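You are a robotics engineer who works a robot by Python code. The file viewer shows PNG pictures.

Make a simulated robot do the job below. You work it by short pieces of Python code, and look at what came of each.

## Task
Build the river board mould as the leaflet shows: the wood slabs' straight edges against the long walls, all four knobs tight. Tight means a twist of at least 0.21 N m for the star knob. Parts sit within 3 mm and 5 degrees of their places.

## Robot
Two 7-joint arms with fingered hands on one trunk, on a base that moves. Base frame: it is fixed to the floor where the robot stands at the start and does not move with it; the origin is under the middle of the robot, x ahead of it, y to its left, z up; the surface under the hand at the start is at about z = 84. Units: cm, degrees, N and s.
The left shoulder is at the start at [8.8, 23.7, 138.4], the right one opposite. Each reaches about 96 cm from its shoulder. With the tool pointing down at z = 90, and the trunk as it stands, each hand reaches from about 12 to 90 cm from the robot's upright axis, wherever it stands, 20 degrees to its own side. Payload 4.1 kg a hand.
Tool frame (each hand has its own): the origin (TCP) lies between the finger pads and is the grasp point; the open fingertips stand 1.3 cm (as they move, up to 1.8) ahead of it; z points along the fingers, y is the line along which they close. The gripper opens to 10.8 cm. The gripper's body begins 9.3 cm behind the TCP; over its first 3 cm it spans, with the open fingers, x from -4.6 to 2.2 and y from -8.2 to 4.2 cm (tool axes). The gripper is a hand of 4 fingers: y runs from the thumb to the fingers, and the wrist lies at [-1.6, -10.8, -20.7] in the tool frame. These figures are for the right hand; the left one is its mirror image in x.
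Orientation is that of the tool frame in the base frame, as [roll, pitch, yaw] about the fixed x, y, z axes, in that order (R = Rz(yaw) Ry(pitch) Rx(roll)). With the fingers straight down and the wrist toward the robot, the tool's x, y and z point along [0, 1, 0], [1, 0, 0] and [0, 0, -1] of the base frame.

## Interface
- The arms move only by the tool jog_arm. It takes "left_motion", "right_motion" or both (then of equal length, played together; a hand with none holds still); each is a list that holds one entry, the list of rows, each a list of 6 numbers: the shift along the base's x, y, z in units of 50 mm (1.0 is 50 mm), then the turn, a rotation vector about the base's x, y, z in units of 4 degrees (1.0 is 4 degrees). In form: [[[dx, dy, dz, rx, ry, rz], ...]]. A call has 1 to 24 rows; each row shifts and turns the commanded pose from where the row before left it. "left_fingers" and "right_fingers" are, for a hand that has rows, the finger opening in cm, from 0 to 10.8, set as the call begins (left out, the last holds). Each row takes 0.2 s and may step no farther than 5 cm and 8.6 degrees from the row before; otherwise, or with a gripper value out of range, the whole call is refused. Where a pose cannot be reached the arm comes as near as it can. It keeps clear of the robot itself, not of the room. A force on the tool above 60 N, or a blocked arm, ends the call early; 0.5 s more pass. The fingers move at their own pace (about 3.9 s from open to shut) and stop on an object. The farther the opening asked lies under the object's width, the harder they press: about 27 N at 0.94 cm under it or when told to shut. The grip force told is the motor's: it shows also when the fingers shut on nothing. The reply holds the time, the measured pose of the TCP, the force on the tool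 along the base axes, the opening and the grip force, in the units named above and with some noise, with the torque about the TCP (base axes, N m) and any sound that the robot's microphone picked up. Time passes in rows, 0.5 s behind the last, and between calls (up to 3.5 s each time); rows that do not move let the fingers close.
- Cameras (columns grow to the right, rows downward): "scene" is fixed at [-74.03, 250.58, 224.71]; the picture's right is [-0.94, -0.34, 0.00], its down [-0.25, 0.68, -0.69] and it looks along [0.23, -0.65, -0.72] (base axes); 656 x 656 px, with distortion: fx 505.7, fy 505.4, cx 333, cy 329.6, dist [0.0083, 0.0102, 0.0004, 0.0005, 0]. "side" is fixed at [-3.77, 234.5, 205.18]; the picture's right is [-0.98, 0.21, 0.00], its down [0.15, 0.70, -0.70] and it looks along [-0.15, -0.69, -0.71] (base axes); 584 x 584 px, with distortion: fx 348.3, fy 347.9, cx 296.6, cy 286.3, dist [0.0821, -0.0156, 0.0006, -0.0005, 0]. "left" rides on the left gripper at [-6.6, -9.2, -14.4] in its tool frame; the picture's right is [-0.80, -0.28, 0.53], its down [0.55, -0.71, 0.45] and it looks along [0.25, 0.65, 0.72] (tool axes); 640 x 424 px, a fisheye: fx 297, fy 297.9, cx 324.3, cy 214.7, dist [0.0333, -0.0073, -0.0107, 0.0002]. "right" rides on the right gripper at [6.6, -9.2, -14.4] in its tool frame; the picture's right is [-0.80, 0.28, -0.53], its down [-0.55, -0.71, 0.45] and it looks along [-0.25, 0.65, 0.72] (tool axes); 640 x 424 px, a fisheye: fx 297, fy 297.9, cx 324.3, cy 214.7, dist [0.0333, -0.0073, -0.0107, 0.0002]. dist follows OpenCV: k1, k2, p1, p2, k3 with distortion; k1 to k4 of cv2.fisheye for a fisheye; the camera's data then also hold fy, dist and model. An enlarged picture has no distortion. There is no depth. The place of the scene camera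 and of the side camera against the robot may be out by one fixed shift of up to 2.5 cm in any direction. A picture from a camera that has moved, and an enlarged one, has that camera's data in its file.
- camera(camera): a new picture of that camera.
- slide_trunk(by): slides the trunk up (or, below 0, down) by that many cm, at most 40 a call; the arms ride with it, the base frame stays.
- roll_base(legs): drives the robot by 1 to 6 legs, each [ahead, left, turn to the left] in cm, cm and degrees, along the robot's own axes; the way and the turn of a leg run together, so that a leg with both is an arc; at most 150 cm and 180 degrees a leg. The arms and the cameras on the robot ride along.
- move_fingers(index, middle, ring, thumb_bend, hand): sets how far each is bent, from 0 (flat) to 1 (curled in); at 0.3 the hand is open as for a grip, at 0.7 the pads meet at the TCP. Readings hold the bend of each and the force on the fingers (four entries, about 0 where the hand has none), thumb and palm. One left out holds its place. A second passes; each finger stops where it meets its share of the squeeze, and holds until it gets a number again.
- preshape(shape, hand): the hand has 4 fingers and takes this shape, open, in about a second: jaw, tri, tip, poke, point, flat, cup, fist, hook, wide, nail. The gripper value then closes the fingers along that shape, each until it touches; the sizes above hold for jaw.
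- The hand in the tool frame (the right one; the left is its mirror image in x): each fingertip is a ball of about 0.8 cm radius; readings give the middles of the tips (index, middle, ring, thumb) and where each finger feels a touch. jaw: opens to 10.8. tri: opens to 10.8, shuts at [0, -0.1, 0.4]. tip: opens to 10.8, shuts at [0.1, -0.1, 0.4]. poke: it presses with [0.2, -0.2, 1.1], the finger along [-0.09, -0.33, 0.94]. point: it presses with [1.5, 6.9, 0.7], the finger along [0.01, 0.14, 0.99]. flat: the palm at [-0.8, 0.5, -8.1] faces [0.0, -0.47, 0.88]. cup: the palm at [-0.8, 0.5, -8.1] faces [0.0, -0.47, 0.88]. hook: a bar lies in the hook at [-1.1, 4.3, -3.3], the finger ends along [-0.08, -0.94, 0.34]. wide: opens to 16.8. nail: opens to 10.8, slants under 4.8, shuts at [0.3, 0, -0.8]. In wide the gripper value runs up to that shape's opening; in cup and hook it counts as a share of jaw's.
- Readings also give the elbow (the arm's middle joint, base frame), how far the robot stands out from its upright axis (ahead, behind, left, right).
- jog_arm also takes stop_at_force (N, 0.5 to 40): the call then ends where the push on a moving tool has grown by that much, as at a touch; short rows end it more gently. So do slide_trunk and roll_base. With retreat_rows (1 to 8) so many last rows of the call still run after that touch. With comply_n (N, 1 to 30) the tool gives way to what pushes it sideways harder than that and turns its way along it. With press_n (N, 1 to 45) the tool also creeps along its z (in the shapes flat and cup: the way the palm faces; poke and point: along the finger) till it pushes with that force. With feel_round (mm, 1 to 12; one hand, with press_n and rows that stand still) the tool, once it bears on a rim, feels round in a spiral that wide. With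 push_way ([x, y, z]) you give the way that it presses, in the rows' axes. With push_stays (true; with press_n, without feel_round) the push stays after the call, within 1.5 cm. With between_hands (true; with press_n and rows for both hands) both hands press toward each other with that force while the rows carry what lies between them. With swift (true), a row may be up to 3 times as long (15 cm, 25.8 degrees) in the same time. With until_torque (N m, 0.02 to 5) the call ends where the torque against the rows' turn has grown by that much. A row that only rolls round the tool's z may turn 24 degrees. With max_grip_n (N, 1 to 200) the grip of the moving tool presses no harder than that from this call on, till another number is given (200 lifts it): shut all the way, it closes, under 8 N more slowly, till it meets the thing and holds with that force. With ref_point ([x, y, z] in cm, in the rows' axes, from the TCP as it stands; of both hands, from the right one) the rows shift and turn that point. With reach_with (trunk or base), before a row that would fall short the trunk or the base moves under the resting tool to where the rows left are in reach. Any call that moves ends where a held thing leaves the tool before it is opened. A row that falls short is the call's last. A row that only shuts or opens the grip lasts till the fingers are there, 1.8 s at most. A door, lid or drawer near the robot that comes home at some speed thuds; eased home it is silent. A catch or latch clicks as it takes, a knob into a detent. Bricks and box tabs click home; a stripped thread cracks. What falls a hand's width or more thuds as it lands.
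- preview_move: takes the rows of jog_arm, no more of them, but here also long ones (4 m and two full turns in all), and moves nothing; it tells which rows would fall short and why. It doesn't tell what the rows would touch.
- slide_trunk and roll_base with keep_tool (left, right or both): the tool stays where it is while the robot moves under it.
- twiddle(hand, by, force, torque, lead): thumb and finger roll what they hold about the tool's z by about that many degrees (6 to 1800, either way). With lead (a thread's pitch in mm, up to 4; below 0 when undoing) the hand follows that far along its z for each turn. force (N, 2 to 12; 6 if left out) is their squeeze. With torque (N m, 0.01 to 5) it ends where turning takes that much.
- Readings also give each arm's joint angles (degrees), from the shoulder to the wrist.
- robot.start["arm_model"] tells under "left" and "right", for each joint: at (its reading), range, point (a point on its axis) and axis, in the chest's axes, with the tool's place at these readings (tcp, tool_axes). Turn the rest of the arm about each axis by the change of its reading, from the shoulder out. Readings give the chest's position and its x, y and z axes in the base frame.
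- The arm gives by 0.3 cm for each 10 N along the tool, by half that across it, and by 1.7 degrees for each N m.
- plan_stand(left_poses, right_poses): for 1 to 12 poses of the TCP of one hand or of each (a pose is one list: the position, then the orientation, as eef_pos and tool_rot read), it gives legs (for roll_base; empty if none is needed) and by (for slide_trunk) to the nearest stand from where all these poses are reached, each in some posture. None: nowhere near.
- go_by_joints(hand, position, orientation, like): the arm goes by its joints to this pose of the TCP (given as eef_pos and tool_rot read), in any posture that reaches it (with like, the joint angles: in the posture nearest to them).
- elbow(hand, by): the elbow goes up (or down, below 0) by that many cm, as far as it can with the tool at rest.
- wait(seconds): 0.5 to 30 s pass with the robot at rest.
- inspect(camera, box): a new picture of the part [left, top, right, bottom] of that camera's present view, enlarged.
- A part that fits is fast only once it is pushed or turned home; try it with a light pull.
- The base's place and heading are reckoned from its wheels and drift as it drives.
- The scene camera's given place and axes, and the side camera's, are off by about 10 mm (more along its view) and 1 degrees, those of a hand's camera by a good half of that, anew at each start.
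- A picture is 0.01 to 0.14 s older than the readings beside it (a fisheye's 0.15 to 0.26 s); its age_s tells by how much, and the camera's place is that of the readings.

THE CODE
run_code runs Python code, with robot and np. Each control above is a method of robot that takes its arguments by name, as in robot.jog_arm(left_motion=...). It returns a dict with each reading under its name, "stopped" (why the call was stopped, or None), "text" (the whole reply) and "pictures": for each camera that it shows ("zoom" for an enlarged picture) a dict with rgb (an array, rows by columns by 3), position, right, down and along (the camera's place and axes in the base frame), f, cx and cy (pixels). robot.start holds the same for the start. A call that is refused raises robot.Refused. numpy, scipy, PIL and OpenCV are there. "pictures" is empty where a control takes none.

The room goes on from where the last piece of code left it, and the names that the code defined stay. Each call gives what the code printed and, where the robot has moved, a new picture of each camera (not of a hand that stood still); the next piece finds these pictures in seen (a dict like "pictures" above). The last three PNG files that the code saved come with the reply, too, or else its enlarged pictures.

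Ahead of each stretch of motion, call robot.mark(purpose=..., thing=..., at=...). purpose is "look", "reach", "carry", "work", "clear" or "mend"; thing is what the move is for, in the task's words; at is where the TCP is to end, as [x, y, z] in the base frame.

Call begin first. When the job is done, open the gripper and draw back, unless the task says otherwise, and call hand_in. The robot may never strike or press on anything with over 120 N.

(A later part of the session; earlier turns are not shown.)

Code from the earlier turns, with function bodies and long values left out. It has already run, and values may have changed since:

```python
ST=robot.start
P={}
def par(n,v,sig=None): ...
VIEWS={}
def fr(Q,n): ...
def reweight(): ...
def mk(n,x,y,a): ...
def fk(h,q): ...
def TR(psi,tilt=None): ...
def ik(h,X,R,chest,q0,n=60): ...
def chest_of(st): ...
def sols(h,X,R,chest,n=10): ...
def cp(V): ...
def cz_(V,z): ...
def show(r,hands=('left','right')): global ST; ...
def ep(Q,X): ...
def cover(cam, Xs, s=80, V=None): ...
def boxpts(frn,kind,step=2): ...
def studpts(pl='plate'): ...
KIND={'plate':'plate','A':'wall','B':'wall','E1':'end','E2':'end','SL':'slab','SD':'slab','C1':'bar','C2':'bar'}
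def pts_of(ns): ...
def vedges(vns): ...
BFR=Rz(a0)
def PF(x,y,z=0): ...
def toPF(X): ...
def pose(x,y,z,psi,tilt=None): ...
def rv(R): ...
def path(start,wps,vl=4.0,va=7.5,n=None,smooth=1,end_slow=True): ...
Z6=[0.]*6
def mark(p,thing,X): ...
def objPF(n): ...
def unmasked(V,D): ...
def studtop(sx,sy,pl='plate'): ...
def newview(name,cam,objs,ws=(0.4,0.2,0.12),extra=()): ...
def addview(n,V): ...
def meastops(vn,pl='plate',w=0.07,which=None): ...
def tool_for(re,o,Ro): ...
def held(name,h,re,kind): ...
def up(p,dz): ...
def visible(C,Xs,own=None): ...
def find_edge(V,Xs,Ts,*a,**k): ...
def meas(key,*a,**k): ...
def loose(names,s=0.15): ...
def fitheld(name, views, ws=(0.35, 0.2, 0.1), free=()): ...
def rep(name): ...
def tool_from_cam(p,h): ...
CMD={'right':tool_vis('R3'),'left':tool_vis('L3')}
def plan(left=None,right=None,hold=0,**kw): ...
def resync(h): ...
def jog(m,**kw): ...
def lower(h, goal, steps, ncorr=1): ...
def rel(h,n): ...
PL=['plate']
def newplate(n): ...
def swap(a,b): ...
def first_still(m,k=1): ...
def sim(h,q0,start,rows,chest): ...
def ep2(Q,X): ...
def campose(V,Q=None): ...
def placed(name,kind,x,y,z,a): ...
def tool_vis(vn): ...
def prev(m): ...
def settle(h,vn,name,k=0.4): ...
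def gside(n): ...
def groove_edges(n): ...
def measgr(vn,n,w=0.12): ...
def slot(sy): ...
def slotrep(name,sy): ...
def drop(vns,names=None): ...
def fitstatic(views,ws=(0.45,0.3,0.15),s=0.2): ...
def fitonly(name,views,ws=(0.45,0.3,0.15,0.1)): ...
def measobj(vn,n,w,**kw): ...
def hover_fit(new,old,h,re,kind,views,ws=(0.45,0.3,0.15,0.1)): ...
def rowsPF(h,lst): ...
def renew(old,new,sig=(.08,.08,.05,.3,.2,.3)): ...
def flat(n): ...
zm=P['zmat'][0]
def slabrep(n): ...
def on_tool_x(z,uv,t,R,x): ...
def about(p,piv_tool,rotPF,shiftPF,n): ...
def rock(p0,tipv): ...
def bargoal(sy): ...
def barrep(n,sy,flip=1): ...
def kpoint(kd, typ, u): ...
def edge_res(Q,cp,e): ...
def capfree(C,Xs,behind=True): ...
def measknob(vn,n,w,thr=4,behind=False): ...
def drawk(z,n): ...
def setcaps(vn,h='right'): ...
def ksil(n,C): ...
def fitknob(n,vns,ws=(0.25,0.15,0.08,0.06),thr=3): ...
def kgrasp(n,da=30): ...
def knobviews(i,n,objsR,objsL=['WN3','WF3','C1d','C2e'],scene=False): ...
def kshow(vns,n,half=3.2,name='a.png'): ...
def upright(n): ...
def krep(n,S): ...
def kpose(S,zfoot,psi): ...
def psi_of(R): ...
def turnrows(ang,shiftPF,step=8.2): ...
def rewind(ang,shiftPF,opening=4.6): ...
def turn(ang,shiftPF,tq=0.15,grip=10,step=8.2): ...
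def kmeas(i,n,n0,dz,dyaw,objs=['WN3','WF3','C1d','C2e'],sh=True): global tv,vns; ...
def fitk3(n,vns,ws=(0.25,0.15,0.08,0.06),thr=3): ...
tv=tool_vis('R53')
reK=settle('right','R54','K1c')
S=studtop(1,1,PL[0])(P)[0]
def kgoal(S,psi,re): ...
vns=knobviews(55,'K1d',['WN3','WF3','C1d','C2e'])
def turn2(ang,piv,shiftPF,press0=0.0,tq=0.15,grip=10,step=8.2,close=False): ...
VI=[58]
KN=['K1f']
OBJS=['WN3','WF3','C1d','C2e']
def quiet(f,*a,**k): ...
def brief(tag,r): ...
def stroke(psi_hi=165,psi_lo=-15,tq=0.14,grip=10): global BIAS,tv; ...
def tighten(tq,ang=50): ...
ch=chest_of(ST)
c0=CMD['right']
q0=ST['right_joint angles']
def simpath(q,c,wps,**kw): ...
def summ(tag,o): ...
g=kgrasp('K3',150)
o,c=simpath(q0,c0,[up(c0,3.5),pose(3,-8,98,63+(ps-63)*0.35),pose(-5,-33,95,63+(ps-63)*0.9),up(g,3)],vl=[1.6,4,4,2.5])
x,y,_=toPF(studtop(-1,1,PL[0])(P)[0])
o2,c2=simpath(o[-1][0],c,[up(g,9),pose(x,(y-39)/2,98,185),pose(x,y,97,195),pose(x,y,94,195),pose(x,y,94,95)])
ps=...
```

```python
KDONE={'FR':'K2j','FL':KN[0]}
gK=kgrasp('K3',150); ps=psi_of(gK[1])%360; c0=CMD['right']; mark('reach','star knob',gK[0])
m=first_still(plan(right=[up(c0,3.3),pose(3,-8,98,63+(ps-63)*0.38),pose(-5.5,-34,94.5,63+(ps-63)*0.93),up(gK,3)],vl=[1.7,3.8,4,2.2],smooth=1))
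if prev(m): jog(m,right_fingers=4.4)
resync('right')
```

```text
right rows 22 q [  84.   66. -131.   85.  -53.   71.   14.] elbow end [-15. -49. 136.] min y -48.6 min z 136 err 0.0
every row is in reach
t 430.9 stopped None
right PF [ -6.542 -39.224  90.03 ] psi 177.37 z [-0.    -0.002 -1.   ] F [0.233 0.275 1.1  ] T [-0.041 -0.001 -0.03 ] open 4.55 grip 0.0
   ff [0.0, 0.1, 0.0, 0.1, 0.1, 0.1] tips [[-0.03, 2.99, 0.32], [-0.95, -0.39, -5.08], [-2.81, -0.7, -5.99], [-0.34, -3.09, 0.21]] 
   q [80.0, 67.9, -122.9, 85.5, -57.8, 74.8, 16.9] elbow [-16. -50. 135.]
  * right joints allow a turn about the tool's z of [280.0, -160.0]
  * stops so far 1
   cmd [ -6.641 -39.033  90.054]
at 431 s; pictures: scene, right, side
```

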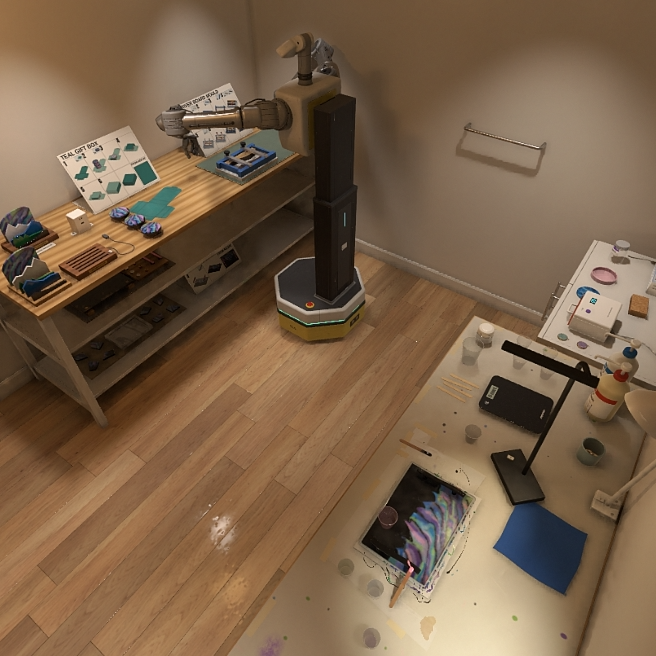

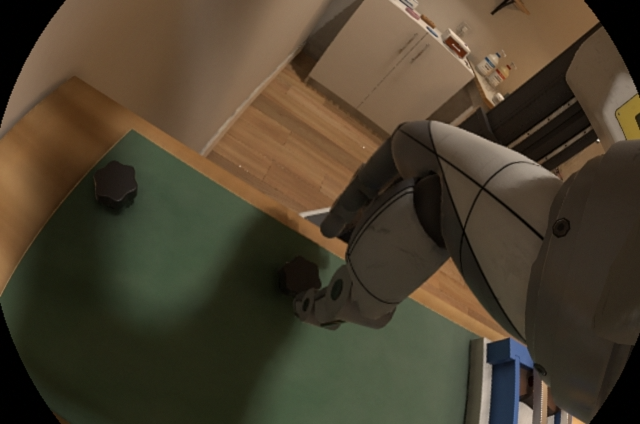

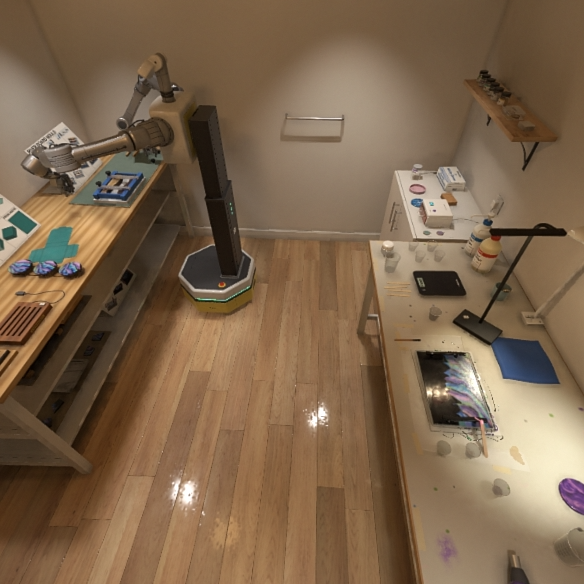

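```python
def prefit(n0,n):
    global tv,vns
    i=VI[0]; VI[0]+=1; par(n,list(P[n0]),[1,1,10]); KIND[n]=KIND['K2d']
    vns=knobviews(i,n,[]); print(objPF(n0))
    fitk3(n,vns[:1],ws=(0.4,0.25,0.15,0.08,0.06))
    tv=tool_vis(vns[0]); print('tcp vis',toPF(tv[0]),'cmd',toPF(CMD['right'][0]),psi_of(tv[1]),tv[1][:,2]@BFR); kshow(vns,n,half=4)
    par(n+'f',[P[n][0],P[n][1],zm,0,0,P[n][2]],[1,1,1,0.3,0.3,6]); KIND[n+'f']=KIND['K2d']; fitknob(n+'f',vns[:1],ws=(0.1,0.06))
prefit('K3','K3b')
```

```text
v_L75 [ 0.143  0.109 -0.02   0.136  0.035 -0.138] +- [0.021 0.015 0.02  0.025 0.035 0.022]
(np.float64(-6.5383469573421005), np.float64(-38.95644911567731), np.float64(29.453328932585684))
K3b [ 44.213 -20.669  13.515] +- [0.005 0.005 0.403]
(np.float64(-6.56145569129064), np.float64(-38.99978346444749), np.float64(29.547296547151824))
tcp vis [ -6.7   -39.187  90.041] cmd [ -6.623 -39.209  90.021] 177.48399104399172 [-0.002  0.001 -1.   ]
K3bf [ 44.126 -20.581  84.669  -0.06   -0.127  13.694] +- [0.026 0.026 0.05  0.274 0.28  0.41 ]
K3bf PF [ -6.67  -38.939  84.669] rpy [-0.06  -0.127 29.726]
at 431 s; pictures: a.png
```

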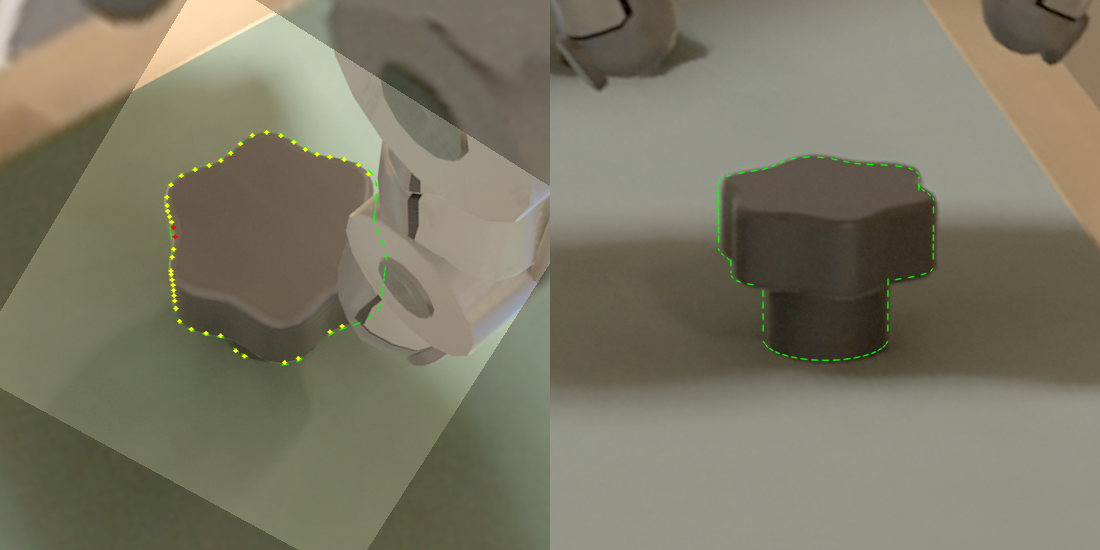

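```python
def pinch(n,da):
    global gK
    gK=kgrasp(n,da); gK=(gK[0]+0.35*(P[n+'f'][:3]-[P[n][0],P[n][1],zm]),gK[1]); CMD['right']=(tv[0],CMD['right'][1]); dz=tv[0][2]-gK[0][2]
    st=np.array([0.6,0.7,0.7,0.5,0.3,0.15]); st*=dz/st.sum()
    r=jog(lower('right',gK,st,2)); assert not r['stopped'] and np.linalg.norm(r['right_contact_force'])<3
    return jog({'right_motion':[[Z6]]},right_fingers=0,max_grip_n=10)
r=pinch('K3b',150)
def inhand(n0,n):
    global reK,vns
    i=VI[0]; VI[0]+=1
    par(n,[P[n0][0],P[n0][1],zm,0,0,P[n0][2]],[1,1,0.15,1,1,6]); KIND[n]=KIND['K2d']
    vns=knobviews(i,n,[]); fitknob(n,vns[:1],ws=(0.35,0.25,0.15,0.08,0.06)); kshow(vns,n,half=4)
    upright(n); reK=settle('right',vns[0],n); print(reK)
inhand('K3b','K3c')
```

```text
corr [-0.002  0.132 -3.052] [ 0.051 -0.043  0.656] sum steps 3.0517859513262806
t 432.4 stopped None
right PF [ -6.721 -38.891  86.86 ] psi 178.37 z [-0.005  0.    -1.   ] F [-0.591  0.246  0.3  ] T [-0.007 -0.012  0.03 ] open 4.55 grip 0.1
   ff [0.0, 0.0, 0.0, 0.1, 0.0, 0.0] tips [[-0.03, 2.99, 0.32], [-0.95, -0.39, -5.08], [-2.81, -0.7, -5.99], [-0.34, -3.09, 0.21]] 
   q [76.7, 65.0, -122.6, 82.9, -58.2, 72.7, 15.9] elbow [-15. -50. 132.]
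  * right joints allow a turn about the tool's z of [280.0, -150.0]
  * stops so far 1
   cmd [ -6.702 -39.055  86.989]
t 434.1 stopped None
right PF [ -6.699 -38.895  86.87 ] psi 178.37 z [-0.005  0.    -1.   ] F [ 0.577  0.166 -0.5  ] T [ 0.003 -0.01  -0.01 ] open 2.79 grip 9.8
   ff [8.8, 0.1, 0.1, 0.0, 8.8, 0.0] tips [[0.1, 2.03, 0.37], [-0.85, -0.34, -5.57], [-2.7, -0.75, -6.4], [-0.07, -2.01, 0.28]] 
   q [76.8, 65.1, -122.6, 82.9, -58.2, 72.7, 15.9] elbow [-15. -50. 132.]
  * left_mean force [-0.2, 0.22, 0.14]
  * right_mean force [-0.06, 0.02, -0.13]
  * right_touch [[0.11, 1.5, 0.43], None, None, [-0.12, -1.51, 0.33]]
  * right joints allow a turn about the tool's z of [280.0, -150.0]
  * stops so far 1
   cmd [ -6.702 -39.055  86.989]
v_L76 [ 0.141  0.117 -0.022  0.131  0.032 -0.141] +- [0.021 0.015 0.02  0.025 0.035 0.022]
K3c [ 44.007 -20.706  84.783  -0.003  -0.863  12.703] +- [0.043 0.033 0.057 0.553 0.675 0.575]
K3c PF [ -6.749 -39.092  84.783] rpy [-0.003 -0.863 28.735]
vis-cmd [-0.049  0.273 -0.051] [-0.025  0.252  0.421]
(array([0.322, 0.003, 2.156]), array([[-0.504, -0.864,  0.001],
       [-0.864,  0.504,  0.004],
       [-0.004,  0.002, -1.   ]]))
at 434 s; pictures: scene, right, side, a.png
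```

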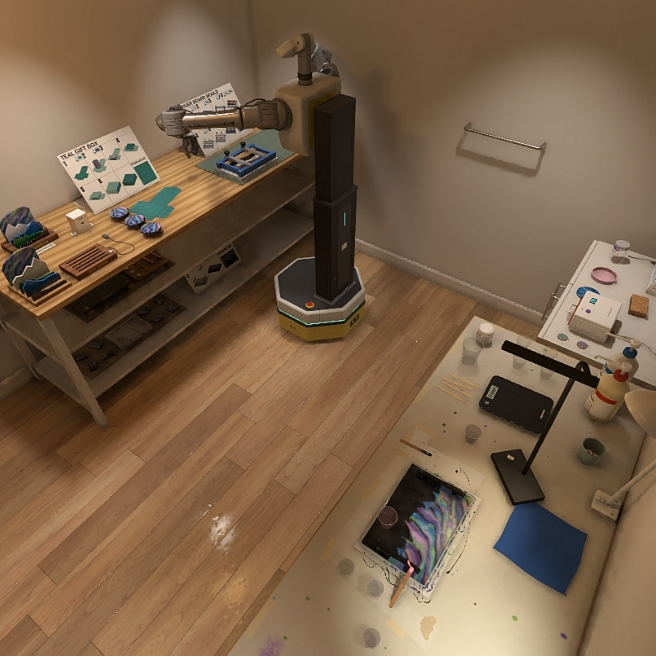

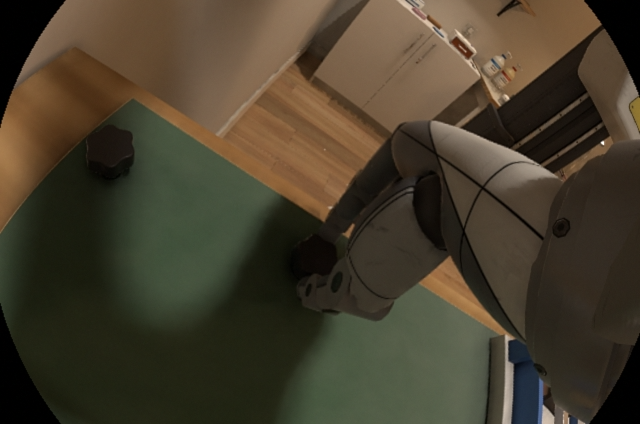

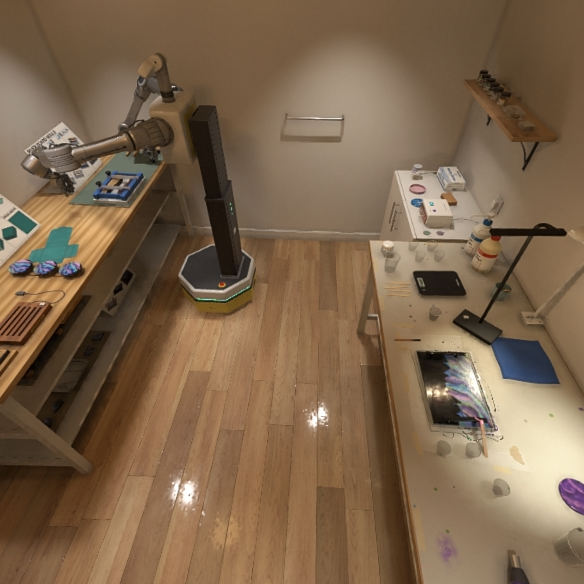

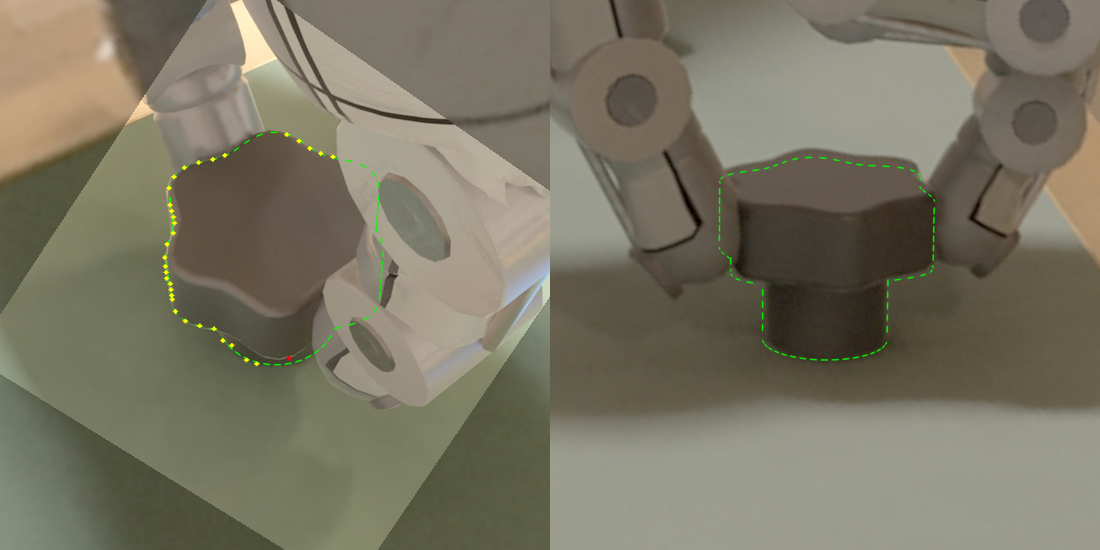

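```python
S=studtop(-1,1,PL[0])(P)[0]; goal=kgoal(S,190,reK); mark('carry','star knob',goal[0]); c0=CMD['right']
m=plan(right=[up(c0,3),pose(-7,-26,97,182),pose(-7.8,1,98.8,189),up(goal,2.8),up(goal,0.8)],vl=[2,3.5,4,2.5,1.0],smooth=1)
if prev(m): jog(m)
def hoverk(n):
    global vns
    i=VI[0]; VI[0]+=1; held(n,'right',reK,KIND['K2d']); vns=knobviews(i,n,OBJS); fitknob(n,vns,ws=(0.35,0.25,0.15,0.08,0.06)); krep(n,S); kshow(vns,n,half=4)
hoverk('K3d')
```

```text
right rows 18 q [  92.   17. -110.   78.  -44.   75.   49.] elbow end [ -3. -18. 132.] min y -49.7 min z 132 err 0.0
every row is in reach
t 439.0 stopped None
right PF [-7.947  6.621 95.27 ] psi -170.13 z [ 0.002  0.    -1.   ] F [ 0.096  0.028 -0.6  ] T [0.029 0.008 0.01 ] open 2.65 grip 10.2
   ff [9.1, 0.1, 0.1, 0.0, 9.1, 0.0] tips [[-0.01, 1.95, 0.41], [-0.86, -0.2, -6.38], [-2.79, -0.46, -7.06], [-0.07, -2.01, 0.28]] 
   q [92.5, 17.7, -110.2, 79.3, -44.7, 74.4, 49.5] elbow [ -3. -19. 132.]
  * right_touch [[0.02, 1.51, 0.36], None, None, [-0.08, -1.5, 0.31]]
  * right joints allow a turn about the tool's z of [230.0, -330.0]
  * stops so far 1
   cmd [-8.07   6.829 95.489]
v_R77 [ 0.202  0.209  0.073  0.032  0.011 -0.03 ] +- [0.022 0.021 0.016 0.049 0.062 0.033]
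v_L77 [ 0.23   0.085 -0.027  0.247  0.085 -0.065] +- [0.022 0.015 0.02  0.026 0.036 0.022]
K3d [55.473 23.531 93.266  0.691  0.903 22.949] +- [0.014 0.009 0.007 0.328 0.474 0.412]
K3d PF [-7.946  6.591 93.266] rpy [ 0.691  0.903 38.981]
foot minus stud top [0.08  0.083 0.733] axis [0.02  0.001 1.   ] tilt 1.1
at 439 s; pictures: scene, right, side, a.png
```

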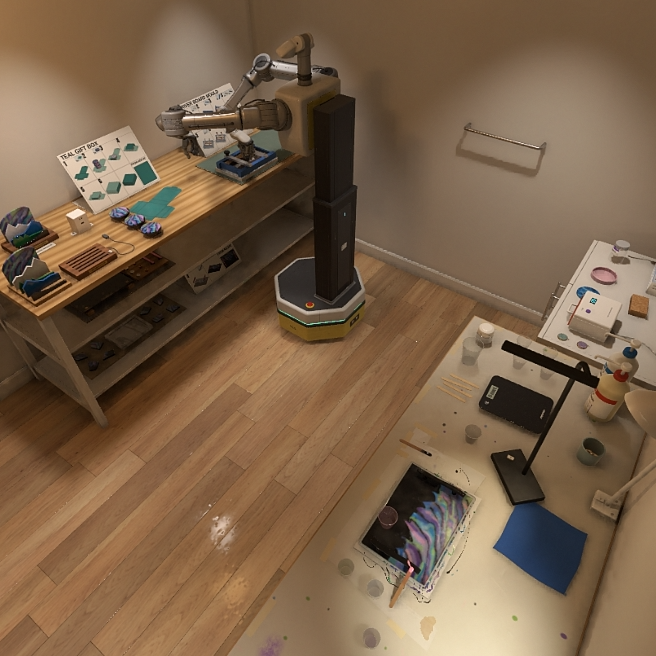

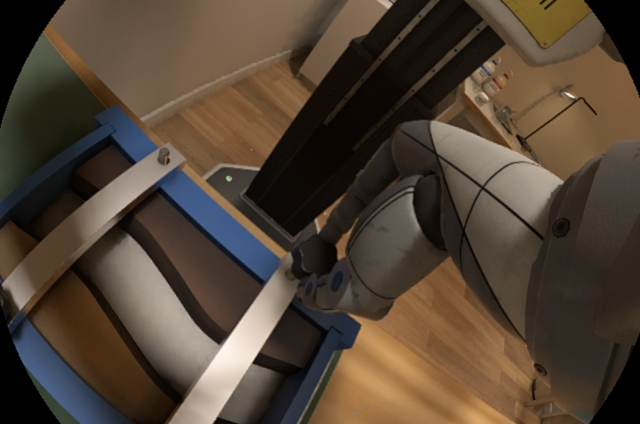

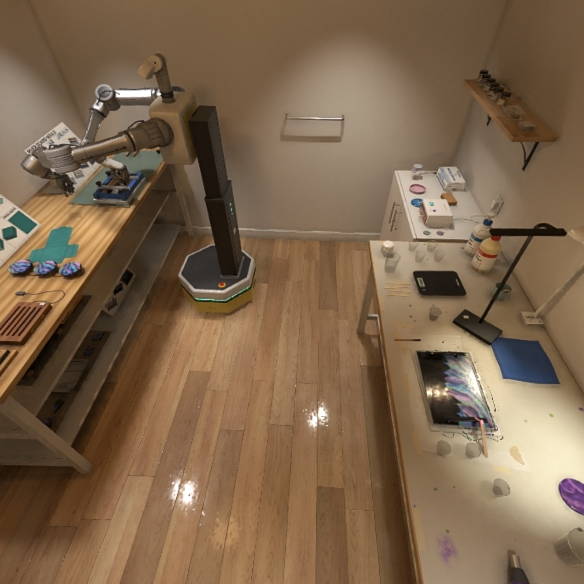

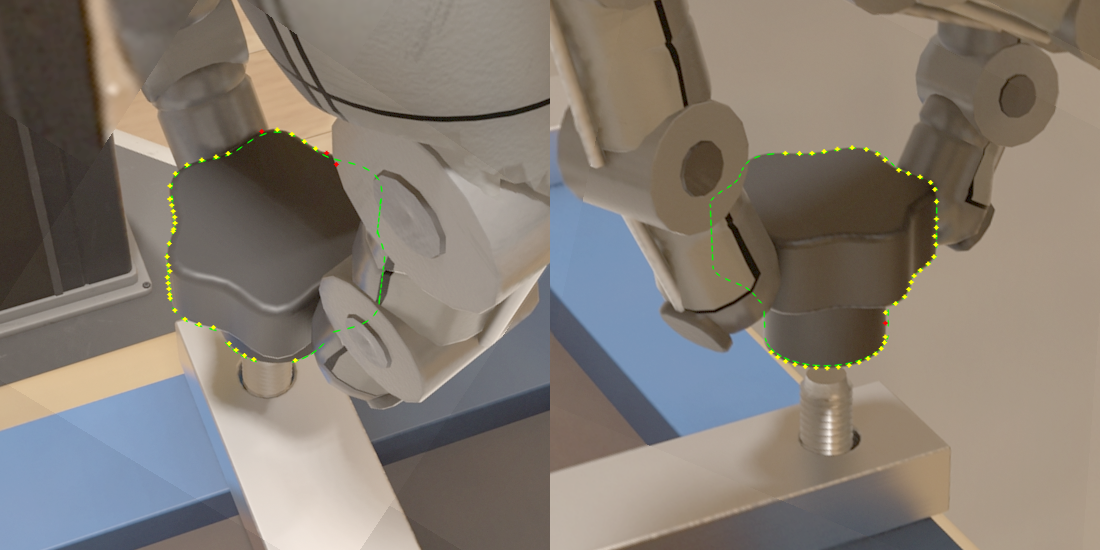

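```python
def psi_of(R): return (np.degrees(np.arctan2((BFR.T@R)[1,1],(BFR.T@R)[0,1]))+90)%360-90
def seat(n0,n):
    e=(fr(P,n0)[0]-S)@BFR; z0=toPF(ST['right_eef_pos'])[2]; a=(e[2]-0.14)/3
    m=rowsPF('right',[(-e[0],-e[1],-a)]+[(0,0,-a)]*2+[(0,0,-0.1)]*10)
    r=jog(m,stop_at_force=2.5); i=VI[0]; VI[0]+=1
    kmeas(i,n,n0,toPF(ST['right_eef_pos'])[2]-z0,0); KN[0]=n; return r
r=seat('K3d','K3e')
```

```text
t 442.2 stopped stopped in row 13 (right hand): the force on the tool changed by as much as was asked; the commanded pose now lies on the row's line, as far along as the tool got
right PF [-8.174  6.649 93.99 ] psi -170.03 z [-0. -0. -1.] F [-0.195  1.401 -2.1  ] T [-0.04  0.03  0.04] open 2.72 grip 10.4
   ff [9.2, 0.0, 0.0, 0.0, 8.6, 0.0] tips [[0.05, 1.93, 0.43], [-0.86, -0.2, -6.38], [-2.79, -0.46, -7.06], [-0.07, -2.01, 0.28]] 
   q [91.3, 17.0, -110.8, 78.4, -45.3, 73.8, 49.1] elbow [ -4. -19. 131.]
  * right_touch [[0.02, 1.52, 0.36], None, None, [-0.06, -1.56, 0.32]]
  * right joints allow a turn about the tool's z of [230.0, -330.0]
  * stops so far 1
  * stopped in row 13 (right hand) the force on the tool changed by as much as was asked; the commanded pose now lies on the row's line, as far along as the tool got
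   cmd [-8.151  6.746 93.897]
   resync [-8.202  6.619 94.017]
v_R78 [ 0.071  0.275 -0.059  0.041  0.042  0.006] +- [0.021 0.02  0.016 0.049 0.062 0.033]
v_L78 [ 0.235  0.081  0.005  0.254  0.062 -0.069] +- [0.022 0.015 0.02  0.026 0.036 0.023]
K3e [55.397 23.463 91.915  0.154  0.511 25.637] +- [0.014 0.008 0.007 0.313 0.461 0.416]
K3e PF [-8.     6.504 91.915] rpy [ 0.154  0.511 41.669]
foot minus stud top [ 0.026 -0.004 -0.619] axis [0.008 0.004 1.   ] tilt 0.5
tcp vis [-8.092  6.822 94.066] cmd [-8.202  6.619 94.017] psi 189.994055992198 189.94649444326876
knob in tool [ 0.325 -0.052  0.35 ] Lcam [  7.05  34.47 111.94] gap 0.535
at 442 s; pictures: scene, right, side, a.png
```

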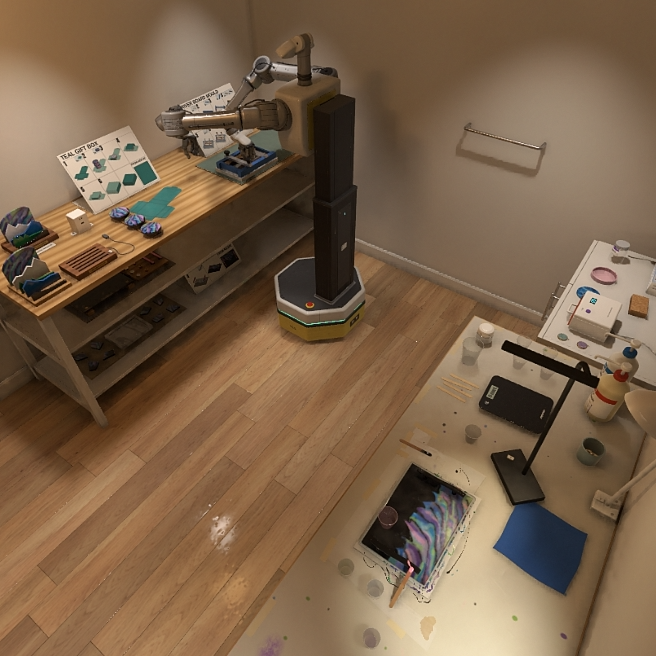

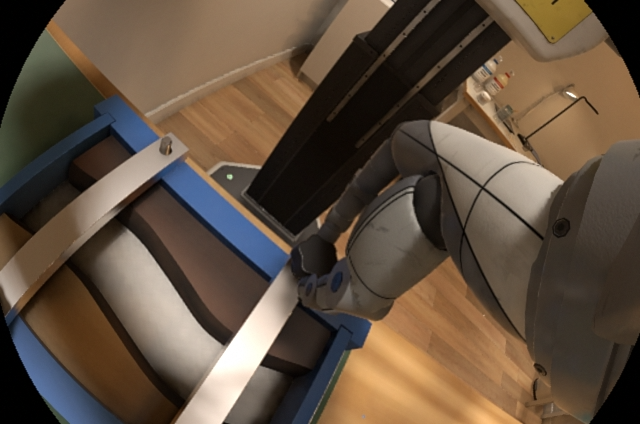

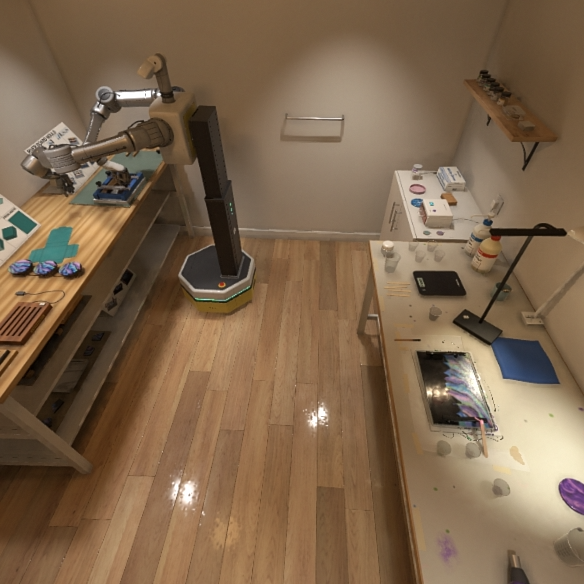

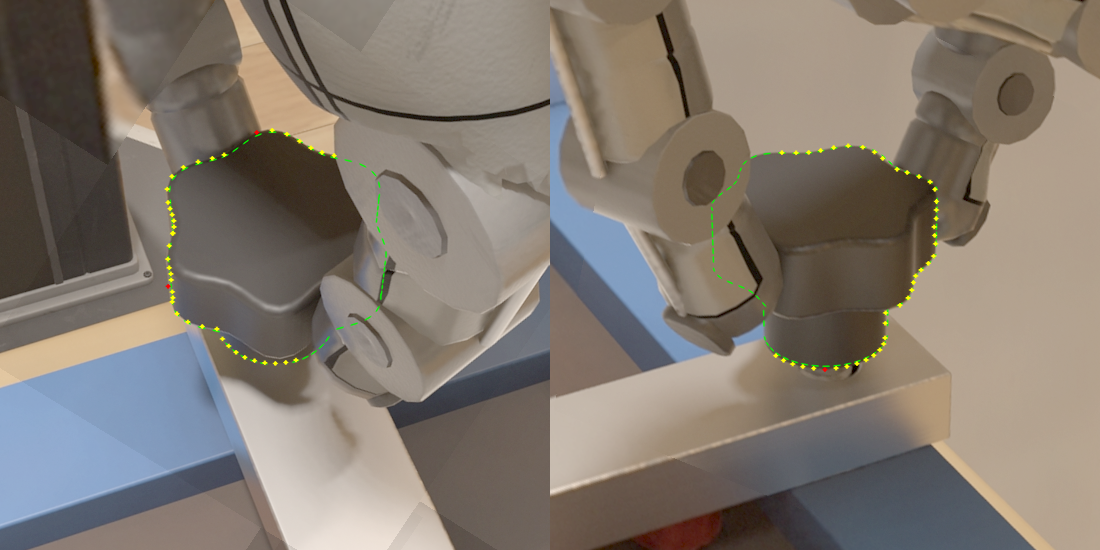

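```python
mark('work','star knob',S+[0,0,1.05])
r=turn2(180,(0.31,-0.05),[0.03,0.1,-0.08],press0=0.08)
i=VI[0]; VI[0]+=1; kmeas(i,'K3f','K3e',-0.06,psi_of(CMD['right'][1])-190); KN[0]='K3f'
```

```text
right rows 22 q [ 110.   12. -135.  132.   27.  -66.  160.] elbow end [ -6. -13. 142.] min y -30.1 min z 131 err 0.0
every row is in reach
t 447.1 stopped None
right PF [-7.859  6.095 93.9  ] psi 9.97 z [ 0.005 -0.006 -1.   ] F [-1.104  2.388  0.4  ] T [-0.008  0.029  0.05 ] open 2.64 grip 10.1
   ff [8.7, 0.0, 0.0, 0.1, 9.2, 0.1] tips [[0.04, 1.9, 0.41], [-0.86, -0.2, -6.38], [-2.79, -0.46, -7.06], [0.0, -2.2, 0.25]] 
   q [96.8, 20.3, -123.5, 133.4, 28.2, -78.5, 144.2] elbow [ -3. -20. 135.]
  * right_touch [[0.13, 1.46, 0.34], None, None, [-0.13, -1.62, 0.28]]
  * right joints allow a turn about the tool's z of [50.0, -290.0]
  * stops so far 1
   cmd [-7.967  6.126 93.857]
v_R79 [ 0.245  0.129 -0.026  0.452 -0.761 -0.171] +- [0.029 0.018 0.011 0.039 0.06  0.024]
v_L79 [ 0.26   0.058 -0.018  0.257  0.085 -0.083] +- [0.023 0.015 0.02  0.025 0.037 0.022]
K3f [55.395 23.436 91.841  0.271  0.834 26.958] +- [0.01  0.008 0.005 0.251 0.407 0.387]
K3f PF [-7.995  6.478 91.841] rpy [ 0.271  0.834 42.99 ]
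foot minus stud top [ 0.032 -0.03  -0.693] axis [0.014 0.006 1.   ] tilt 0.9
tcp vis [-7.773  6.112 93.989] cmd [-7.967  6.126 93.857] psi 10.739903554333353 9.946494443268762
knob in tool [ 0.406 -0.124  0.349] Lcam [  7.034  34.471 111.944] gap 0.461
at 447 s; pictures: scene, right, side, a.png
```

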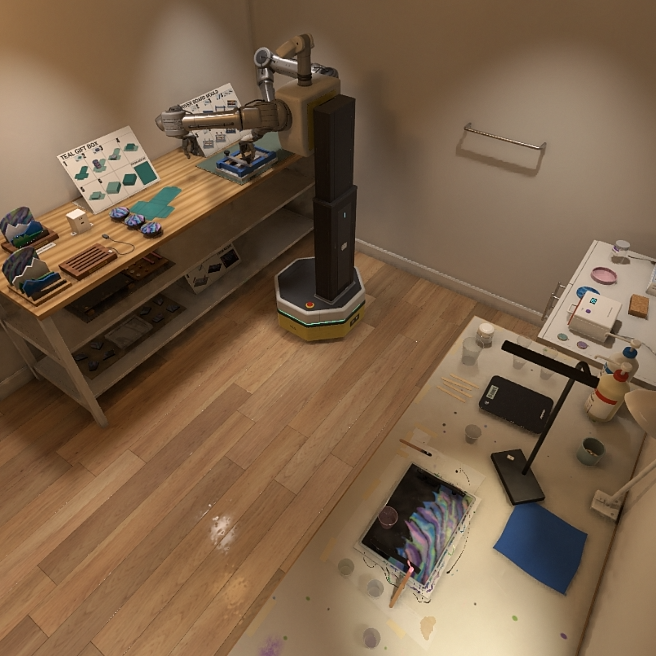

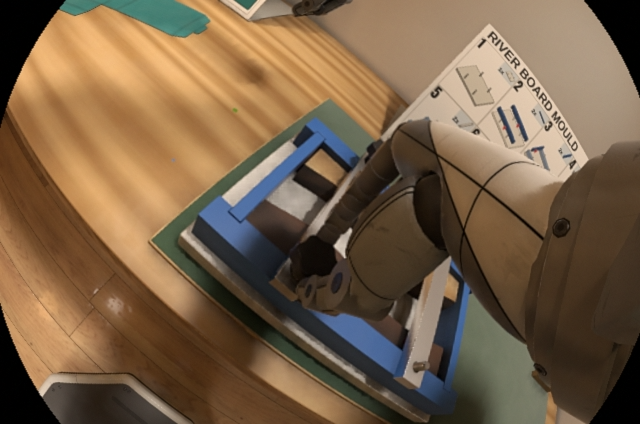

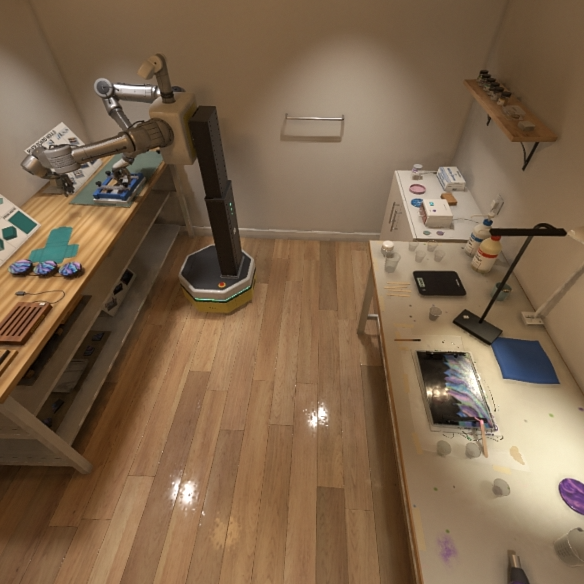

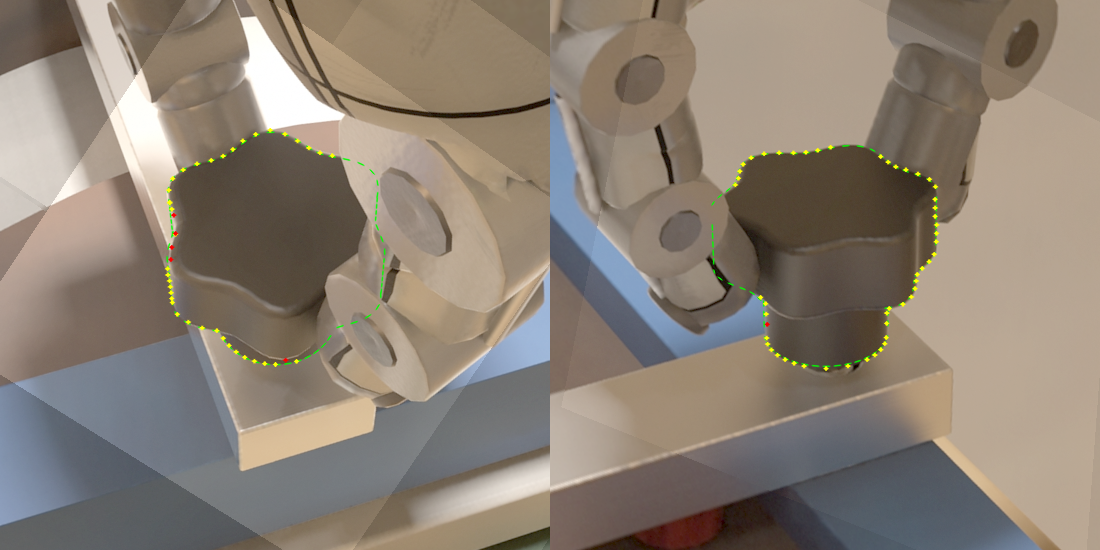

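```python
KSH=np.array([-0.06,0.19,-0.05]); BIAS=np.zeros(3)
for k in range(3):
    r=stroke(190,10)
    if r['stopped']: break
```

```text
back t 451.4 stop None psi 191.1 F [-0.   0.7  0.1] Tz -0.03 open 4.69 elbow [ -4. -17. 135.] q [  98.   15. -120.   80.  -35.   69.   42.] []
   err [0.03  0.13  0.027] piv [ 0.095 -0.039  0.376]
turn t 457.9 stop None psi 10.1 F [ 2.6  5.6 -1.4] Tz 0.0 open 2.48 elbow [ -3. -20. 135.] q [  95.   21. -122.  133.   28.  -79.  143.] []
   gap 0.405 sank 0.076 lag 1.4 Lcam [  7.074  34.471 111.919]
back t 462.8 stop None psi 191.6 F [ 0.5 -0.4 -0.8] Tz 0.01 open 4.42 elbow [ -4. -16. 135.] q [  98.   15. -121.   80.  -35.   68.   41.] []
   err [ 0.038 -0.125  0.101] piv [-0.151 -0.076  0.452]
turn t 469.1 stop None psi 10.0 F [3.9 3.8 1.6] Tz 0.06 open 2.39 elbow [ -4. -20. 134.] q [  96.   20. -122.  133.   28.  -79.  143.] []
   gap 0.350 sank 0.055 lag 0.6 Lcam [  7.07   34.505 111.921]
back t 473.8 stop None psi 190.6 F [-0.9 -0.4  0.1] Tz -0.01 open 4.59 elbow [ -4. -16. 135.] q [  98.   15. -120.   80.  -35.   68.   42.] []
   err [-0.045  0.039  0.12 ] piv [ 0.022 -0.13   0.469]
turn t 480.1 stop None psi 9.8 F [ 1.7 -0.1  0.5] Tz 0.06 open 2.43 elbow [ -4. -20. 135.] q [  97.   20. -123.  133.   29.  -78.  144.] []
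   gap 0.289 sank 0.061 lag 0.5 Lcam [  7.05   34.499 111.936]
at 480 s; pictures: scene, right, side, a.png
```

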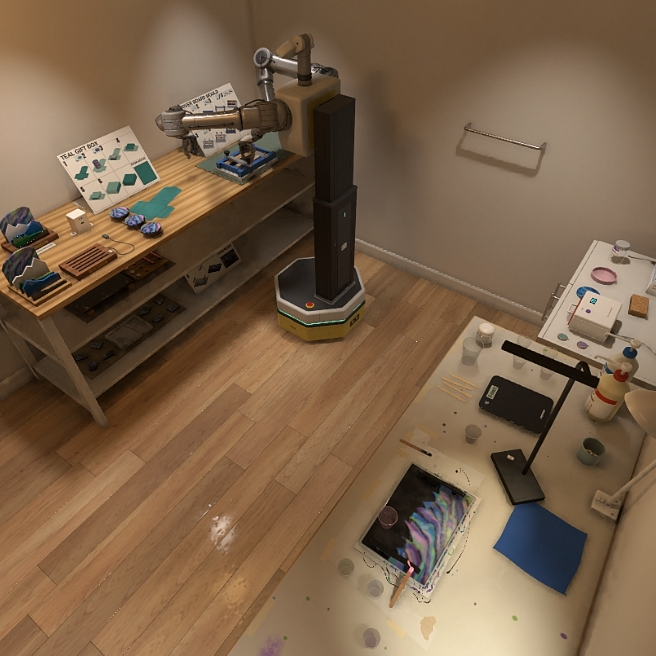

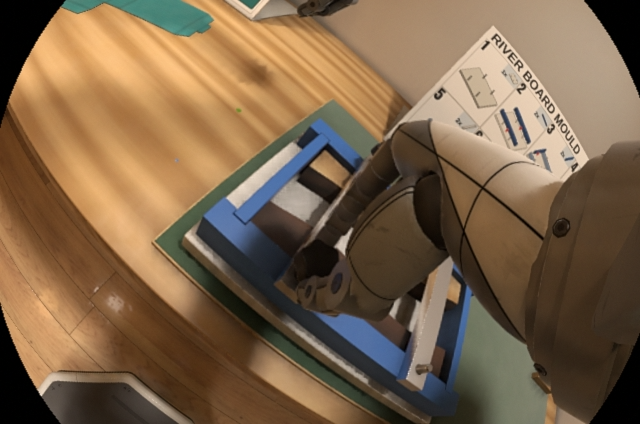

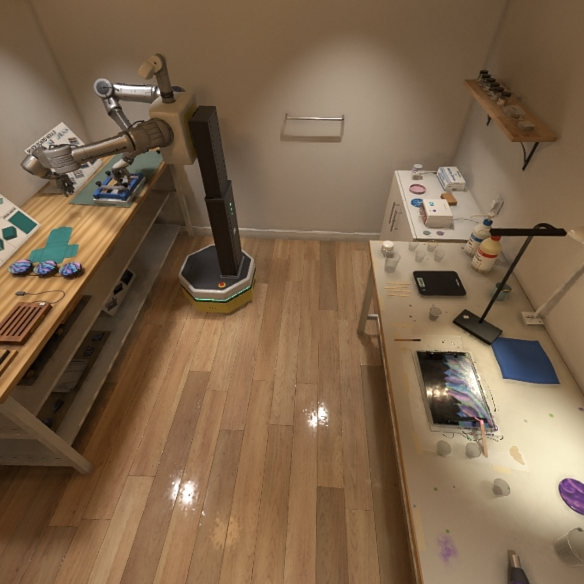

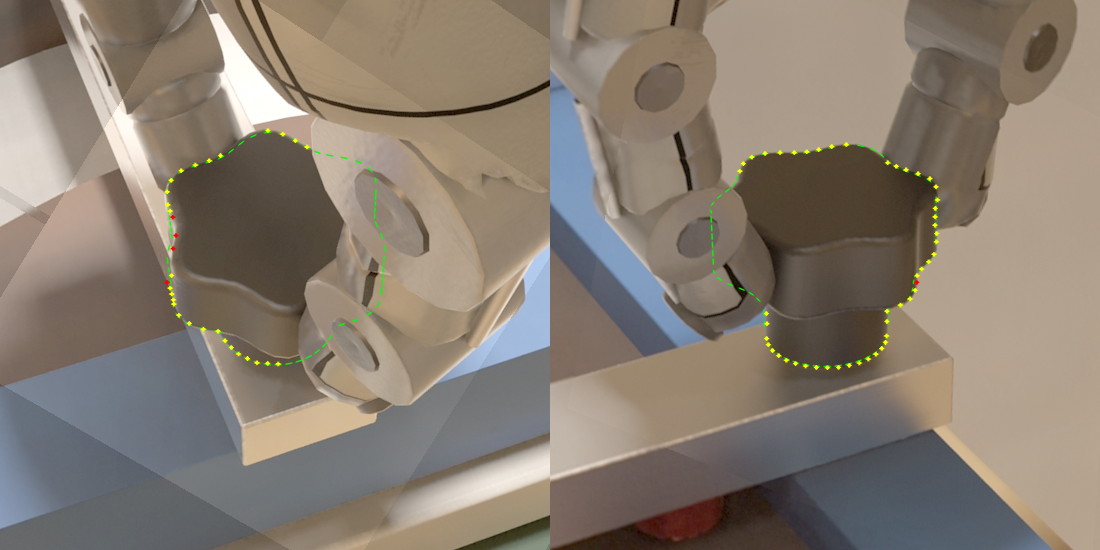

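```python
KSH=np.array([0.0,0.25,-0.05])
for k in range(5):
    r=stroke(190,10)
    if r['stopped']: break
```

```text
back t 484.4 stop None psi 190.7 F [1.9 0.6 0.1] Tz 0.01 open 4.53 elbow [ -4. -17. 135.] q [  97.   15. -120.   80.  -35.   68.   42.] []
   err [-0.055  0.084 -0.034] piv [ 0.069 -0.142  0.316]
turn t 490.5 stop None psi 10.1 F [2.7 1.9 3.3] Tz 0.03 open 2.38 elbow [ -3. -21. 134.] q [  95.   21. -122.  133.   28.  -80.  142.] []
   gap 0.227 sank 0.062 lag 0.2 Lcam [  7.036  34.479 111.95 ]
back t 494.8 stop None psi 190.7 F [ 0.   0.2 -0.4] Tz 0.01 open 4.59 elbow [ -4. -16. 135.] q [  98.   15. -121.   80.  -34.   68.   41.] []
   err [-0.084 -0.066 -0.118] piv [-0.077 -0.189  0.232]
turn t 500.9 stop None psi 10.3 F [-0.5 -0.4  2. ] Tz 0.02 open 2.59 elbow [ -3. -20. 134.] q [  95.   20. -123.  132.   28.  -78.  143.] []
   gap 0.169 sank 0.058 lag 2.3 Lcam [  7.006  34.475 111.968]
back t 505.4 stop None psi 192.5 F [-0.4  0.3  0.4] Tz 0.02 open 4.61 elbow [ -4. -16. 135.] q [  98.   15. -121.   80.  -36.   69.   41.] []
   err [-0.009 -0.037 -0.063] piv [-0.062 -0.095  0.287]
turn t 511.9 stop None psi 10.1 F [-2.3  4.8 -0.2] Tz 0.02 open 2.57 elbow [ -4. -20. 135.] q [  96.   20. -123.  133.   28.  -78.  144.] []
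   gap 0.109 sank 0.060 lag 0.5 Lcam [  7.004  34.47  111.972]
back t 516.6 stop None psi 190.6 F [-0.2 -0.7 -0.4] Tz -0.02 open 4.77 elbow [ -4. -17. 134.] q [  97.   15. -120.   80.  -36.   69.   43.] []
   err [-0.042 -0.02   0.061] piv [-0.033 -0.131  0.41 ]
turn t 523.5 stop None psi 10.1 F [ 0.  -2.2 -0.7] Tz 0.0 open 2.51 elbow [ -4. -21. 134.] q [  95.   20. -122.  133.   29.  -79.  142.] []
   gap 0.048 sank 0.062 lag -0.4 Lcam [  7.043  34.428 112.006]
back t 528.3 stop None psi 189.8 F [ 1.3 -0.5 -0.2] Tz 0.02 open 4.66 elbow [ -4. -17. 135.] q [  98.   15. -121.   80.  -34.   68.   42.] []
   err [ 0.051 -0.023  0.031] piv [-0.05  -0.049  0.381]
turn t 532.2 stop stopped in row 11 (right hand): the torque grew by the amount asked; the commanded pose is now the measured one psi 114.3 F [-2.1  0.3 -0.2] Tz 0.1 open 2.51 elbow [ -4. -28. 136.] q [  95.   32. -125.  105.  -21.   15.   87.] []
   gap 0.043 sank 0.005 lag 5.9 Lcam [  7.004  34.486 112.052]
at 532 s; pictures: scene, right, side, a.png
```

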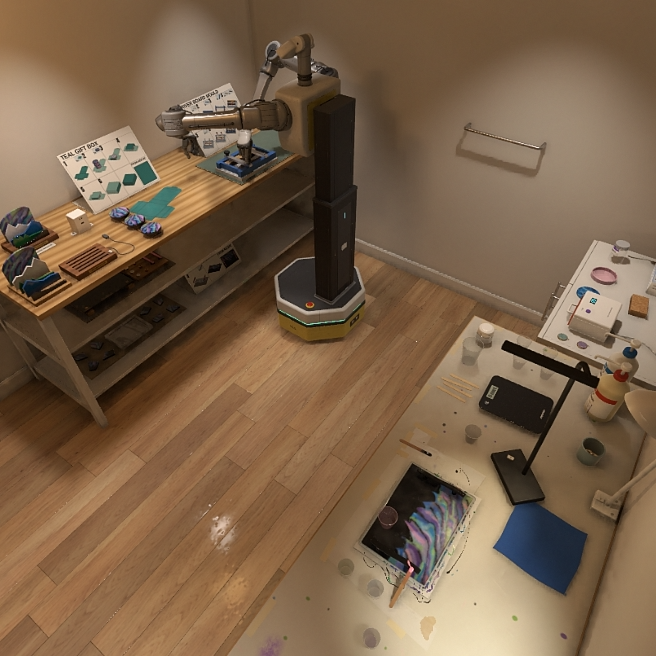

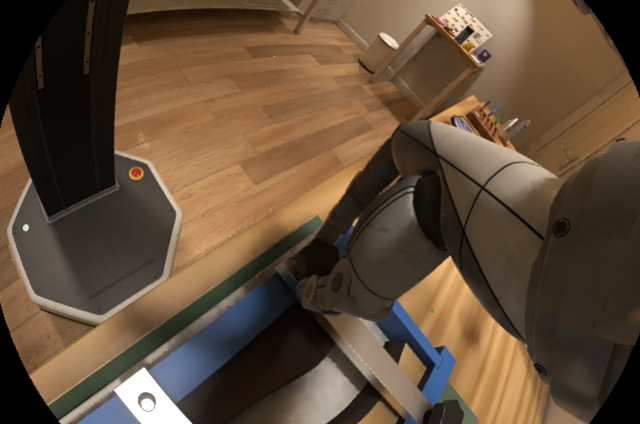

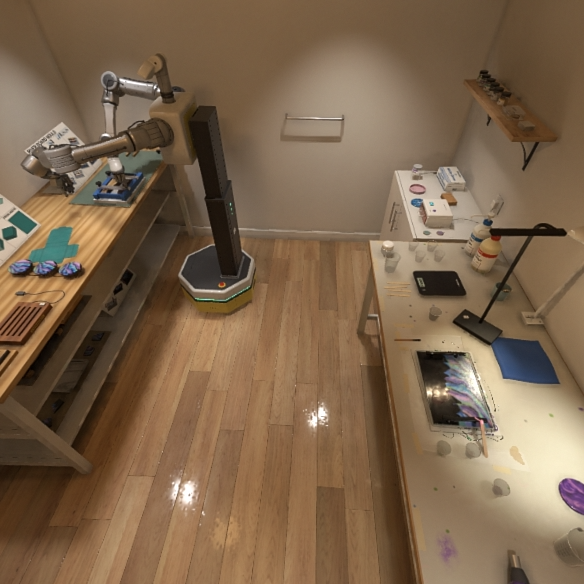

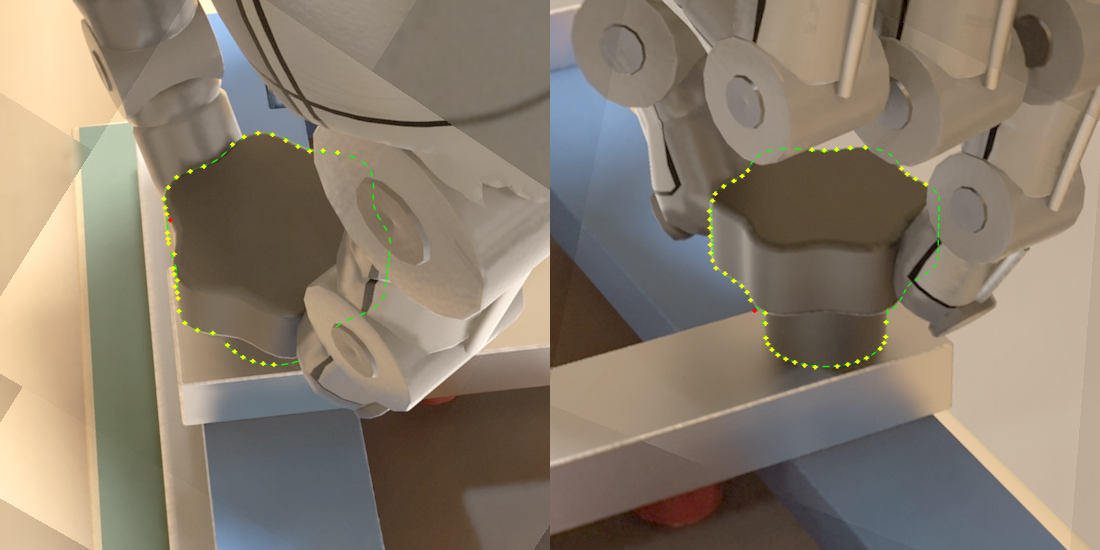

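```python
r=tighten(0.23)
```

```text
tight t 536.7 stop stopped in row 13 (right hand): the torque grew by the amount asked; the commanded pose is now the measured one psi 90.8 F [-0.7  4.9 -0.5] Tz 0.24 open 2.36 elbow [ -4. -29. 138.] q [  97.   34. -129.  115.  -14.   -7.   99.] []
   gap 0.038 hand turned -23.5 knob turned -19.5 Lcam [  7.03   34.483 112.024]
foot minus stud top [ 0.036 -0.038 -1.135] axis [0.016 0.022 1.   ] tilt 1.5
at 537 s; pictures: scene, right, side, a.png
```

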